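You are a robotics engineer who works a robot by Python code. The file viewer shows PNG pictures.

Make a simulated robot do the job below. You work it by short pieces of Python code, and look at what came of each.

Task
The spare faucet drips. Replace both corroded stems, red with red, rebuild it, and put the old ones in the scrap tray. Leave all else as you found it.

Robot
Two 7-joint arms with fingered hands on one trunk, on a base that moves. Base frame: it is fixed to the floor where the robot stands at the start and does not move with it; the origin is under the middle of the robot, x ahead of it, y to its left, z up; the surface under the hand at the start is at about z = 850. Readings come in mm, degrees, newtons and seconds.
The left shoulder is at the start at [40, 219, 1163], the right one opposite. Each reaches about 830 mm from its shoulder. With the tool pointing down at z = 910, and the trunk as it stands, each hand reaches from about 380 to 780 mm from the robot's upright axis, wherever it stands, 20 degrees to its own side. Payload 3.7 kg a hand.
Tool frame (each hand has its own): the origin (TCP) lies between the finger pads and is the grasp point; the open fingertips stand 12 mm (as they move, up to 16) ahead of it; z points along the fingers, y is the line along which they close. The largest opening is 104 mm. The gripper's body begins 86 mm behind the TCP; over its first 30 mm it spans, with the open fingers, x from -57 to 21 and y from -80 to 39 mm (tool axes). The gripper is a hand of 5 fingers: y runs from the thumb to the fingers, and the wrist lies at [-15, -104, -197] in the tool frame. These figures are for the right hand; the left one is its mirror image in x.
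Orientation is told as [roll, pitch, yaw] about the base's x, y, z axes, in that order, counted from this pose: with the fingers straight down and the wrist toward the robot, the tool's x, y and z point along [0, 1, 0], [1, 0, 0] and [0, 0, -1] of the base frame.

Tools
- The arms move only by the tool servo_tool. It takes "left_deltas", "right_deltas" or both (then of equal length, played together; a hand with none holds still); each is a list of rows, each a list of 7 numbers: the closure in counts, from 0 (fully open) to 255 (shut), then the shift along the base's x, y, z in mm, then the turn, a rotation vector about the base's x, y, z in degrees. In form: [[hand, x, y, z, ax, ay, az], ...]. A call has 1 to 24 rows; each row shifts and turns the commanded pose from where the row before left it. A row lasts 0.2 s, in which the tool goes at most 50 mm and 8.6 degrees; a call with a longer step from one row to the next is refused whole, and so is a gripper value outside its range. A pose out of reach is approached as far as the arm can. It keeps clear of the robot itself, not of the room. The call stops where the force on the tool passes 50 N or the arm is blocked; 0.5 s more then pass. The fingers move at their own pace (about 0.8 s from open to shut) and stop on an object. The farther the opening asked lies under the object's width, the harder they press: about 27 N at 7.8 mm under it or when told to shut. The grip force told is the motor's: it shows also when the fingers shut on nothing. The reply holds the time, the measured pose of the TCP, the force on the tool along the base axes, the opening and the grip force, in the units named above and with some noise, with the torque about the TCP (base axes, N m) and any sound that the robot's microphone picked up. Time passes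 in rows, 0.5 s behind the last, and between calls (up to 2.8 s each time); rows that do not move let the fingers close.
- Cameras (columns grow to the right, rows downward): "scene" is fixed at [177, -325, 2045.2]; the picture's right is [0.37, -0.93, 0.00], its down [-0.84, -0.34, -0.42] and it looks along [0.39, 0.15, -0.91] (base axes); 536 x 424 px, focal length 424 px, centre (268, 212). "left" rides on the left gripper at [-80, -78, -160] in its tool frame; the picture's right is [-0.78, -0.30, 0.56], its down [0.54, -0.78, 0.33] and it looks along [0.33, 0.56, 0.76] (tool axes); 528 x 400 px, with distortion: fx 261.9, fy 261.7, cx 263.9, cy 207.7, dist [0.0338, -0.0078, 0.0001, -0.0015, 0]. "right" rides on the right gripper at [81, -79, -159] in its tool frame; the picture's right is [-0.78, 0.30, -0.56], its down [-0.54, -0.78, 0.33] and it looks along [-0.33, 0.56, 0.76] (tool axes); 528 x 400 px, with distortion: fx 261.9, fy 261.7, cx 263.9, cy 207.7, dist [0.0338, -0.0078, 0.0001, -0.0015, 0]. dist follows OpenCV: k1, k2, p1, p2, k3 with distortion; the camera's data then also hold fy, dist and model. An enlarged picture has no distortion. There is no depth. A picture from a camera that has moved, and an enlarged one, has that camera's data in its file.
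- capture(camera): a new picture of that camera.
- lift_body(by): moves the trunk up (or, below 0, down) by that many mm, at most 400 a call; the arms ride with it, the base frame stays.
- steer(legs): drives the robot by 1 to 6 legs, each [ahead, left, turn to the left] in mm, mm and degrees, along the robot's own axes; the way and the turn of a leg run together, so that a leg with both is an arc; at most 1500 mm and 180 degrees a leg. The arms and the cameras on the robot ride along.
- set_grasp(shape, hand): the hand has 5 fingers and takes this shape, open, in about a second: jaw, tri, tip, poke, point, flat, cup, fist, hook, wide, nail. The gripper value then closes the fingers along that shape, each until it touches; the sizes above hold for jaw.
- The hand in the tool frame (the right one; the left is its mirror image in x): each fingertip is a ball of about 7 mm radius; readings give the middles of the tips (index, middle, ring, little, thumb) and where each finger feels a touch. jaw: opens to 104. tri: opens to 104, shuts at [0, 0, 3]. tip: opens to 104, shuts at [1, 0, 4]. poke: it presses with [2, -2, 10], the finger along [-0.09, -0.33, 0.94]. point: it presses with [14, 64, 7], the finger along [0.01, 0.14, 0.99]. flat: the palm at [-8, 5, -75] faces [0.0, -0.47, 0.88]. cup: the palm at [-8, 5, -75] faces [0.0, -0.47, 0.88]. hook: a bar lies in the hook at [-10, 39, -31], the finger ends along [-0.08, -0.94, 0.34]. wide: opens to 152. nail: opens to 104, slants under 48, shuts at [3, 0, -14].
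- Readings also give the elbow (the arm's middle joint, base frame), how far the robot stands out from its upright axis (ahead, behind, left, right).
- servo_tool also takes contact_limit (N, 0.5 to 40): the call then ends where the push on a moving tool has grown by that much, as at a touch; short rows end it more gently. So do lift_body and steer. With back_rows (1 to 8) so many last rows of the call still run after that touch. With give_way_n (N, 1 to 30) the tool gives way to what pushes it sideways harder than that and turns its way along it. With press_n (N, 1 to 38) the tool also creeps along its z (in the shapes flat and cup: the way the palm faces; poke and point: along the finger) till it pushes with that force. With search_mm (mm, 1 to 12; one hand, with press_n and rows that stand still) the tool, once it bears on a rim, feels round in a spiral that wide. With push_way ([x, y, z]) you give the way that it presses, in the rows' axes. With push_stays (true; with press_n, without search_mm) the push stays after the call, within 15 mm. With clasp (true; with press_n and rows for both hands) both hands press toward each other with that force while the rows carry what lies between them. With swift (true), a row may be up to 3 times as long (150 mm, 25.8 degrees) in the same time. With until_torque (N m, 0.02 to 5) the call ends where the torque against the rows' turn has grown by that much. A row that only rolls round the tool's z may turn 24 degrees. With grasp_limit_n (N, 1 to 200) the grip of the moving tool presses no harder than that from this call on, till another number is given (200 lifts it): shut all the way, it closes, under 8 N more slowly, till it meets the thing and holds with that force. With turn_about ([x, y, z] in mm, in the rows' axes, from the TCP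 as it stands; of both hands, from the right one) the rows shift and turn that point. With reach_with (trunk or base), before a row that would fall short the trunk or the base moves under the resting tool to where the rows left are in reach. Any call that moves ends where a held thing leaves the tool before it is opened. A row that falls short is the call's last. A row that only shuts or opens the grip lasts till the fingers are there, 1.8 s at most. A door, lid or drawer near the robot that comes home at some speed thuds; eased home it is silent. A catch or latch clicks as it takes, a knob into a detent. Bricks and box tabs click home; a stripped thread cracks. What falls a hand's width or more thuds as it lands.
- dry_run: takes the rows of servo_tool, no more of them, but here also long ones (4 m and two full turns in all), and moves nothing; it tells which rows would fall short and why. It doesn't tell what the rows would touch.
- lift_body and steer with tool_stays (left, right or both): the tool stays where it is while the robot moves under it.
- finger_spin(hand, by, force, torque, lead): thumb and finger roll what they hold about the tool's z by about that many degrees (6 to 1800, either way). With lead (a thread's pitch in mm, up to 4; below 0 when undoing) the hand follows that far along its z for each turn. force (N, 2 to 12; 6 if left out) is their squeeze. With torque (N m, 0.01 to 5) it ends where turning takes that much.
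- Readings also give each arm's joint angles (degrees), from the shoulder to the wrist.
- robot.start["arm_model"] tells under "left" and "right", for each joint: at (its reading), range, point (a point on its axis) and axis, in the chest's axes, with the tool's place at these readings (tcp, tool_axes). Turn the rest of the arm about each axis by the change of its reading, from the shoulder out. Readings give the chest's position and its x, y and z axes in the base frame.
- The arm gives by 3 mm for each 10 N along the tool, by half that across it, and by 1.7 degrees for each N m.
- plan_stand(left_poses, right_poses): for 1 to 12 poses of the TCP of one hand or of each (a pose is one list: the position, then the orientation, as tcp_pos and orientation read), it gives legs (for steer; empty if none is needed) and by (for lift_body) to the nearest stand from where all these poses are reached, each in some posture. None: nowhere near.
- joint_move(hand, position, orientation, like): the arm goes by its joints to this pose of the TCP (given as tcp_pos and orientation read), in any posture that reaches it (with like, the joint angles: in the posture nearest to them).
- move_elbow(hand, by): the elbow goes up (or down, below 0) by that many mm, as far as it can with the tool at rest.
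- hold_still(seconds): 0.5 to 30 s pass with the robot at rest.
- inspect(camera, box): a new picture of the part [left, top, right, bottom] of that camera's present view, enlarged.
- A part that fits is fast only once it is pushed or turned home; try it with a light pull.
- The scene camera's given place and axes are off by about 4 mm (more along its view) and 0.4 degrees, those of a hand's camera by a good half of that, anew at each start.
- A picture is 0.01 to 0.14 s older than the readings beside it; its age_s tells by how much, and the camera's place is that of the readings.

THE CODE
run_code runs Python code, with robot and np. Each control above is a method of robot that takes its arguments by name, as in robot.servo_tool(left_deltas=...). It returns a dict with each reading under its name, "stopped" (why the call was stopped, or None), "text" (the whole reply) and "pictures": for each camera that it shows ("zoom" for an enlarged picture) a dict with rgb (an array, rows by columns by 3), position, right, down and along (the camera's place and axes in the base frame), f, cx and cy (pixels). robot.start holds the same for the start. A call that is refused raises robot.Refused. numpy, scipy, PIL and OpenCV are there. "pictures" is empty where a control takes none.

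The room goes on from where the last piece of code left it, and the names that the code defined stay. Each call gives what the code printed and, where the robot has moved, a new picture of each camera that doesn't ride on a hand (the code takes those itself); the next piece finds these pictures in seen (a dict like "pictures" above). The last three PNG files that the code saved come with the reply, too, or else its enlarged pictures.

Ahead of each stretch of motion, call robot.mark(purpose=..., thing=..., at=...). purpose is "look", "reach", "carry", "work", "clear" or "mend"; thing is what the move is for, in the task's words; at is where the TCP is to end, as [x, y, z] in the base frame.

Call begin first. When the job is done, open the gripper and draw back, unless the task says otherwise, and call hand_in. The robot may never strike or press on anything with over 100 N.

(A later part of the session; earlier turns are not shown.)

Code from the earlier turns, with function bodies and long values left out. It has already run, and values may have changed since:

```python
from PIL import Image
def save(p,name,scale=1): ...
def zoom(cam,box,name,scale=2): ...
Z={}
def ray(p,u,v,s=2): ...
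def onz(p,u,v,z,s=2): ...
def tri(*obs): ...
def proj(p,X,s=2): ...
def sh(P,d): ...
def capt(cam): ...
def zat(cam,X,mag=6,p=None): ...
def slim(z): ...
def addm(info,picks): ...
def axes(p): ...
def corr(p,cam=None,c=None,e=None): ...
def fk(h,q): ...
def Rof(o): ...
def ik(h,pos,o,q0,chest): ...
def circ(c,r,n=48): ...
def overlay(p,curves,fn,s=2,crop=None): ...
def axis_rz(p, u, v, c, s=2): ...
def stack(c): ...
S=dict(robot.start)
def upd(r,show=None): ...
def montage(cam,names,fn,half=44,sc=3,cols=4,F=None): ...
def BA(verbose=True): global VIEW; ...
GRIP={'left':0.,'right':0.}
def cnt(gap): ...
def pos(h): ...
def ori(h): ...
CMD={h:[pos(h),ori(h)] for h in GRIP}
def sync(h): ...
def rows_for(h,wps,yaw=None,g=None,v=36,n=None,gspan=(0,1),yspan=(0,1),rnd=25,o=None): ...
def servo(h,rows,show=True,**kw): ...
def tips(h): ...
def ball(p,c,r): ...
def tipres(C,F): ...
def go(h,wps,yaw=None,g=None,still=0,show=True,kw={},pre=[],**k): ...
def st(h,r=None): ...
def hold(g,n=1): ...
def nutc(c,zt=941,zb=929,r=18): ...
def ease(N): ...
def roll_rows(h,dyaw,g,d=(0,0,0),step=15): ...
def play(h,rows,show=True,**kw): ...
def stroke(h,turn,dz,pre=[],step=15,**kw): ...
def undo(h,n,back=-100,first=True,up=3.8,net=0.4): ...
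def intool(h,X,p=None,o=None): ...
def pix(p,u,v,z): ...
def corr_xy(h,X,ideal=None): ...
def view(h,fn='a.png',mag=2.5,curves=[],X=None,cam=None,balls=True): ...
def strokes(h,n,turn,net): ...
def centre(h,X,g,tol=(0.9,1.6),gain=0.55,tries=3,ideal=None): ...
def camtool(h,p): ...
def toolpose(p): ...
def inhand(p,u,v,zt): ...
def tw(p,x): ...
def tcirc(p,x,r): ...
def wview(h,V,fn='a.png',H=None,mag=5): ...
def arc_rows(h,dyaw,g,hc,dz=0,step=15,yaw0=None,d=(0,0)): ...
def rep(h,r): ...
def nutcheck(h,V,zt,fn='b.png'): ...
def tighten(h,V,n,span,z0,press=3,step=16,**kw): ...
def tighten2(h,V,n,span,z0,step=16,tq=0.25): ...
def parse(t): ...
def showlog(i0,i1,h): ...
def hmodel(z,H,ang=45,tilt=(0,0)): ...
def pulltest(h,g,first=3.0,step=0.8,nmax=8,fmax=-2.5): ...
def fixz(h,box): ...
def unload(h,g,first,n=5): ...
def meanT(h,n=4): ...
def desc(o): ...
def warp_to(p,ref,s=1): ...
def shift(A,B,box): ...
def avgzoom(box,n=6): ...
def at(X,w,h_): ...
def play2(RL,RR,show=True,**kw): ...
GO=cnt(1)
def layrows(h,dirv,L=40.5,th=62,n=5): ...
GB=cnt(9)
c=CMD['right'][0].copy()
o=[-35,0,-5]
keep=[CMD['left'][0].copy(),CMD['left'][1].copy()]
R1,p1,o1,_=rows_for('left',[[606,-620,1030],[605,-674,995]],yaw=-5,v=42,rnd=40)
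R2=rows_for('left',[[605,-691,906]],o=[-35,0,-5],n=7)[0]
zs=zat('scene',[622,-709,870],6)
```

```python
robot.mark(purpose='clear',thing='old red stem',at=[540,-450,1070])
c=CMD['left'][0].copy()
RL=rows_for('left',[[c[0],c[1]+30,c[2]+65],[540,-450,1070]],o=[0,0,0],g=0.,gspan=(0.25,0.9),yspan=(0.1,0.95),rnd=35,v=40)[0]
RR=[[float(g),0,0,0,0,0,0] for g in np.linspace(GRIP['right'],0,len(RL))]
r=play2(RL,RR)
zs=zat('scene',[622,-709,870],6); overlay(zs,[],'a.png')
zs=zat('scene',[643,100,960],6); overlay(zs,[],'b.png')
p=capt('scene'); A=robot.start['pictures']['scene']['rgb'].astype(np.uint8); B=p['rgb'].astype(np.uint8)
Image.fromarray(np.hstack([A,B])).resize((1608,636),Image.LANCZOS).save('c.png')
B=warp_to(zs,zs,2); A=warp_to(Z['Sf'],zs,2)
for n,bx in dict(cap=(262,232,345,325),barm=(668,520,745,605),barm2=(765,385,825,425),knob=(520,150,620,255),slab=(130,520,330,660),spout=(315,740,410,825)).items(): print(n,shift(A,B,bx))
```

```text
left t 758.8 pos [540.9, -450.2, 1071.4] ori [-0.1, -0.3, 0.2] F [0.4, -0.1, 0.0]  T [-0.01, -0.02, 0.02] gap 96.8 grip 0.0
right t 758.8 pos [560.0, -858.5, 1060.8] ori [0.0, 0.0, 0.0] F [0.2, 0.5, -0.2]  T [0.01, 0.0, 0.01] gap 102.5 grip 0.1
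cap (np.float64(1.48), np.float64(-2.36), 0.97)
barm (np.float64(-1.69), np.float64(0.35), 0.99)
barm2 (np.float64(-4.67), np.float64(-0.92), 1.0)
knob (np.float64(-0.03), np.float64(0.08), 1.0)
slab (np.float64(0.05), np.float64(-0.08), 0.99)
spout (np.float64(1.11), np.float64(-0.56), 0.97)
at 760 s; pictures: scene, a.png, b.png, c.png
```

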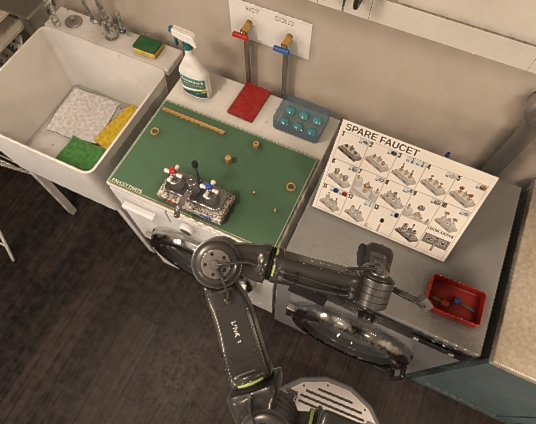

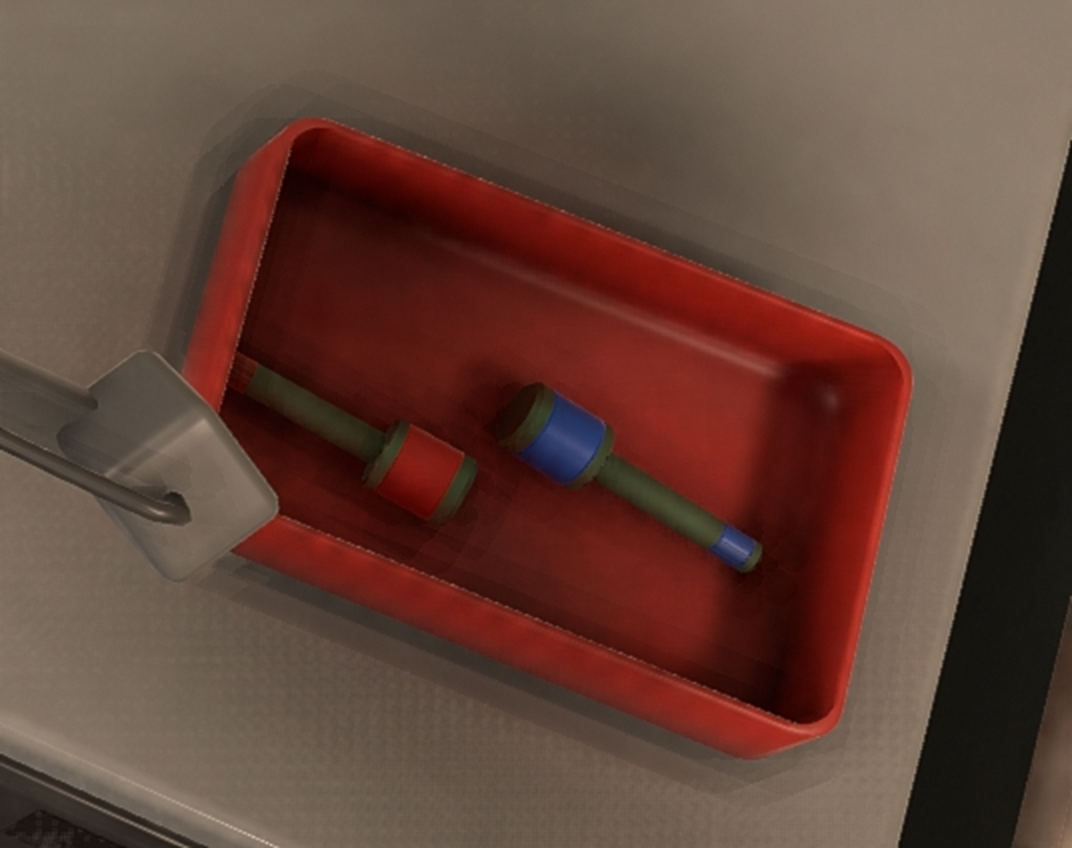

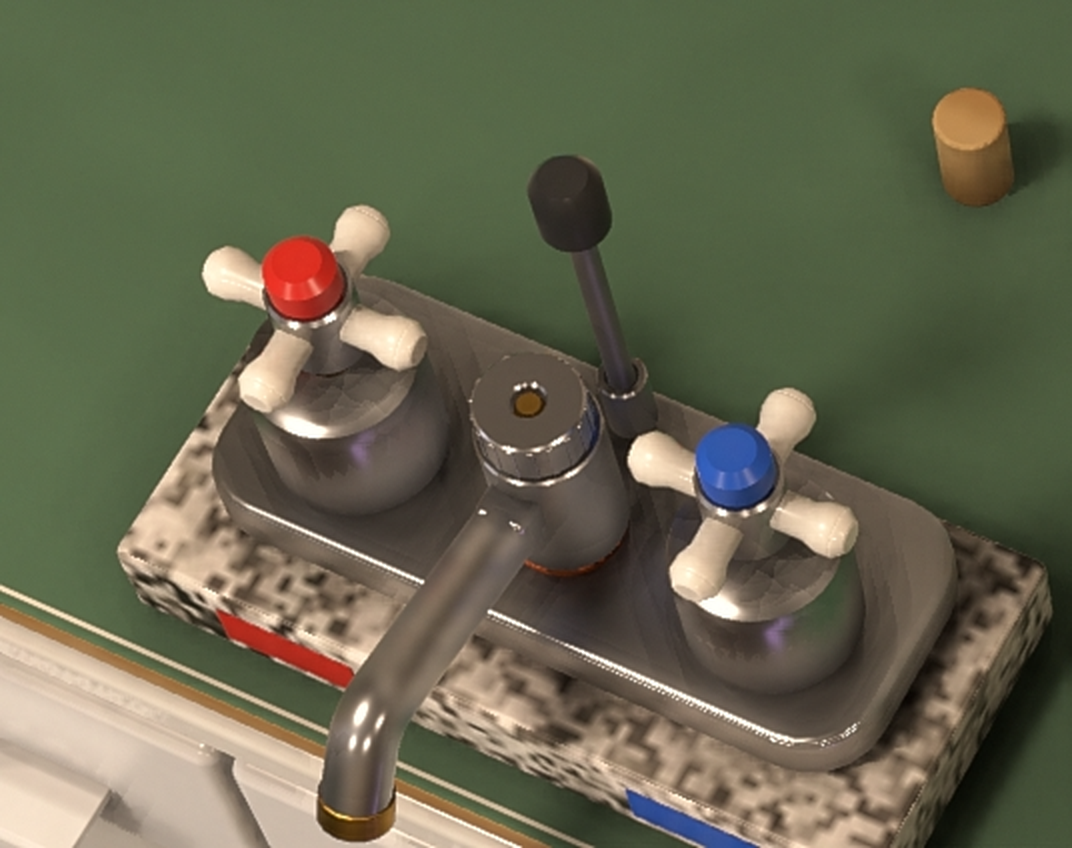

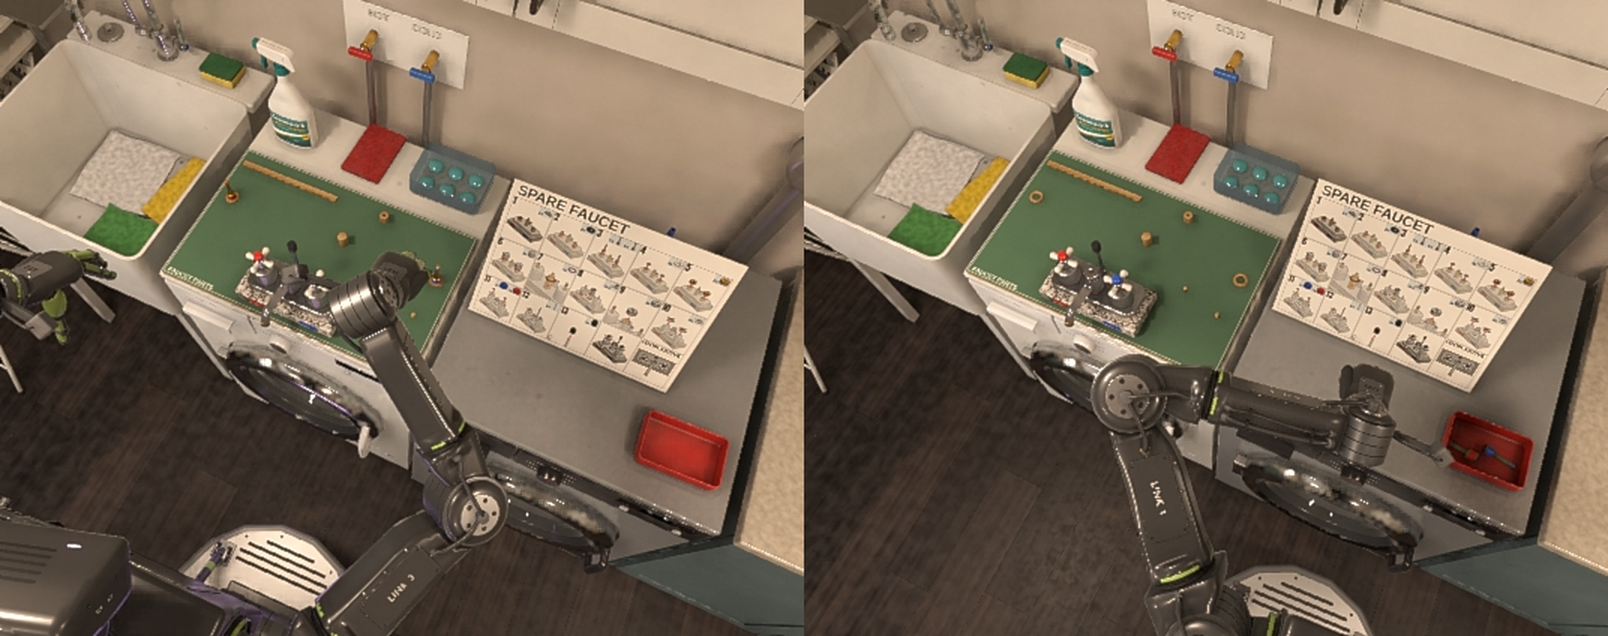

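Request:
hand_in()

```text
Handed in.
```

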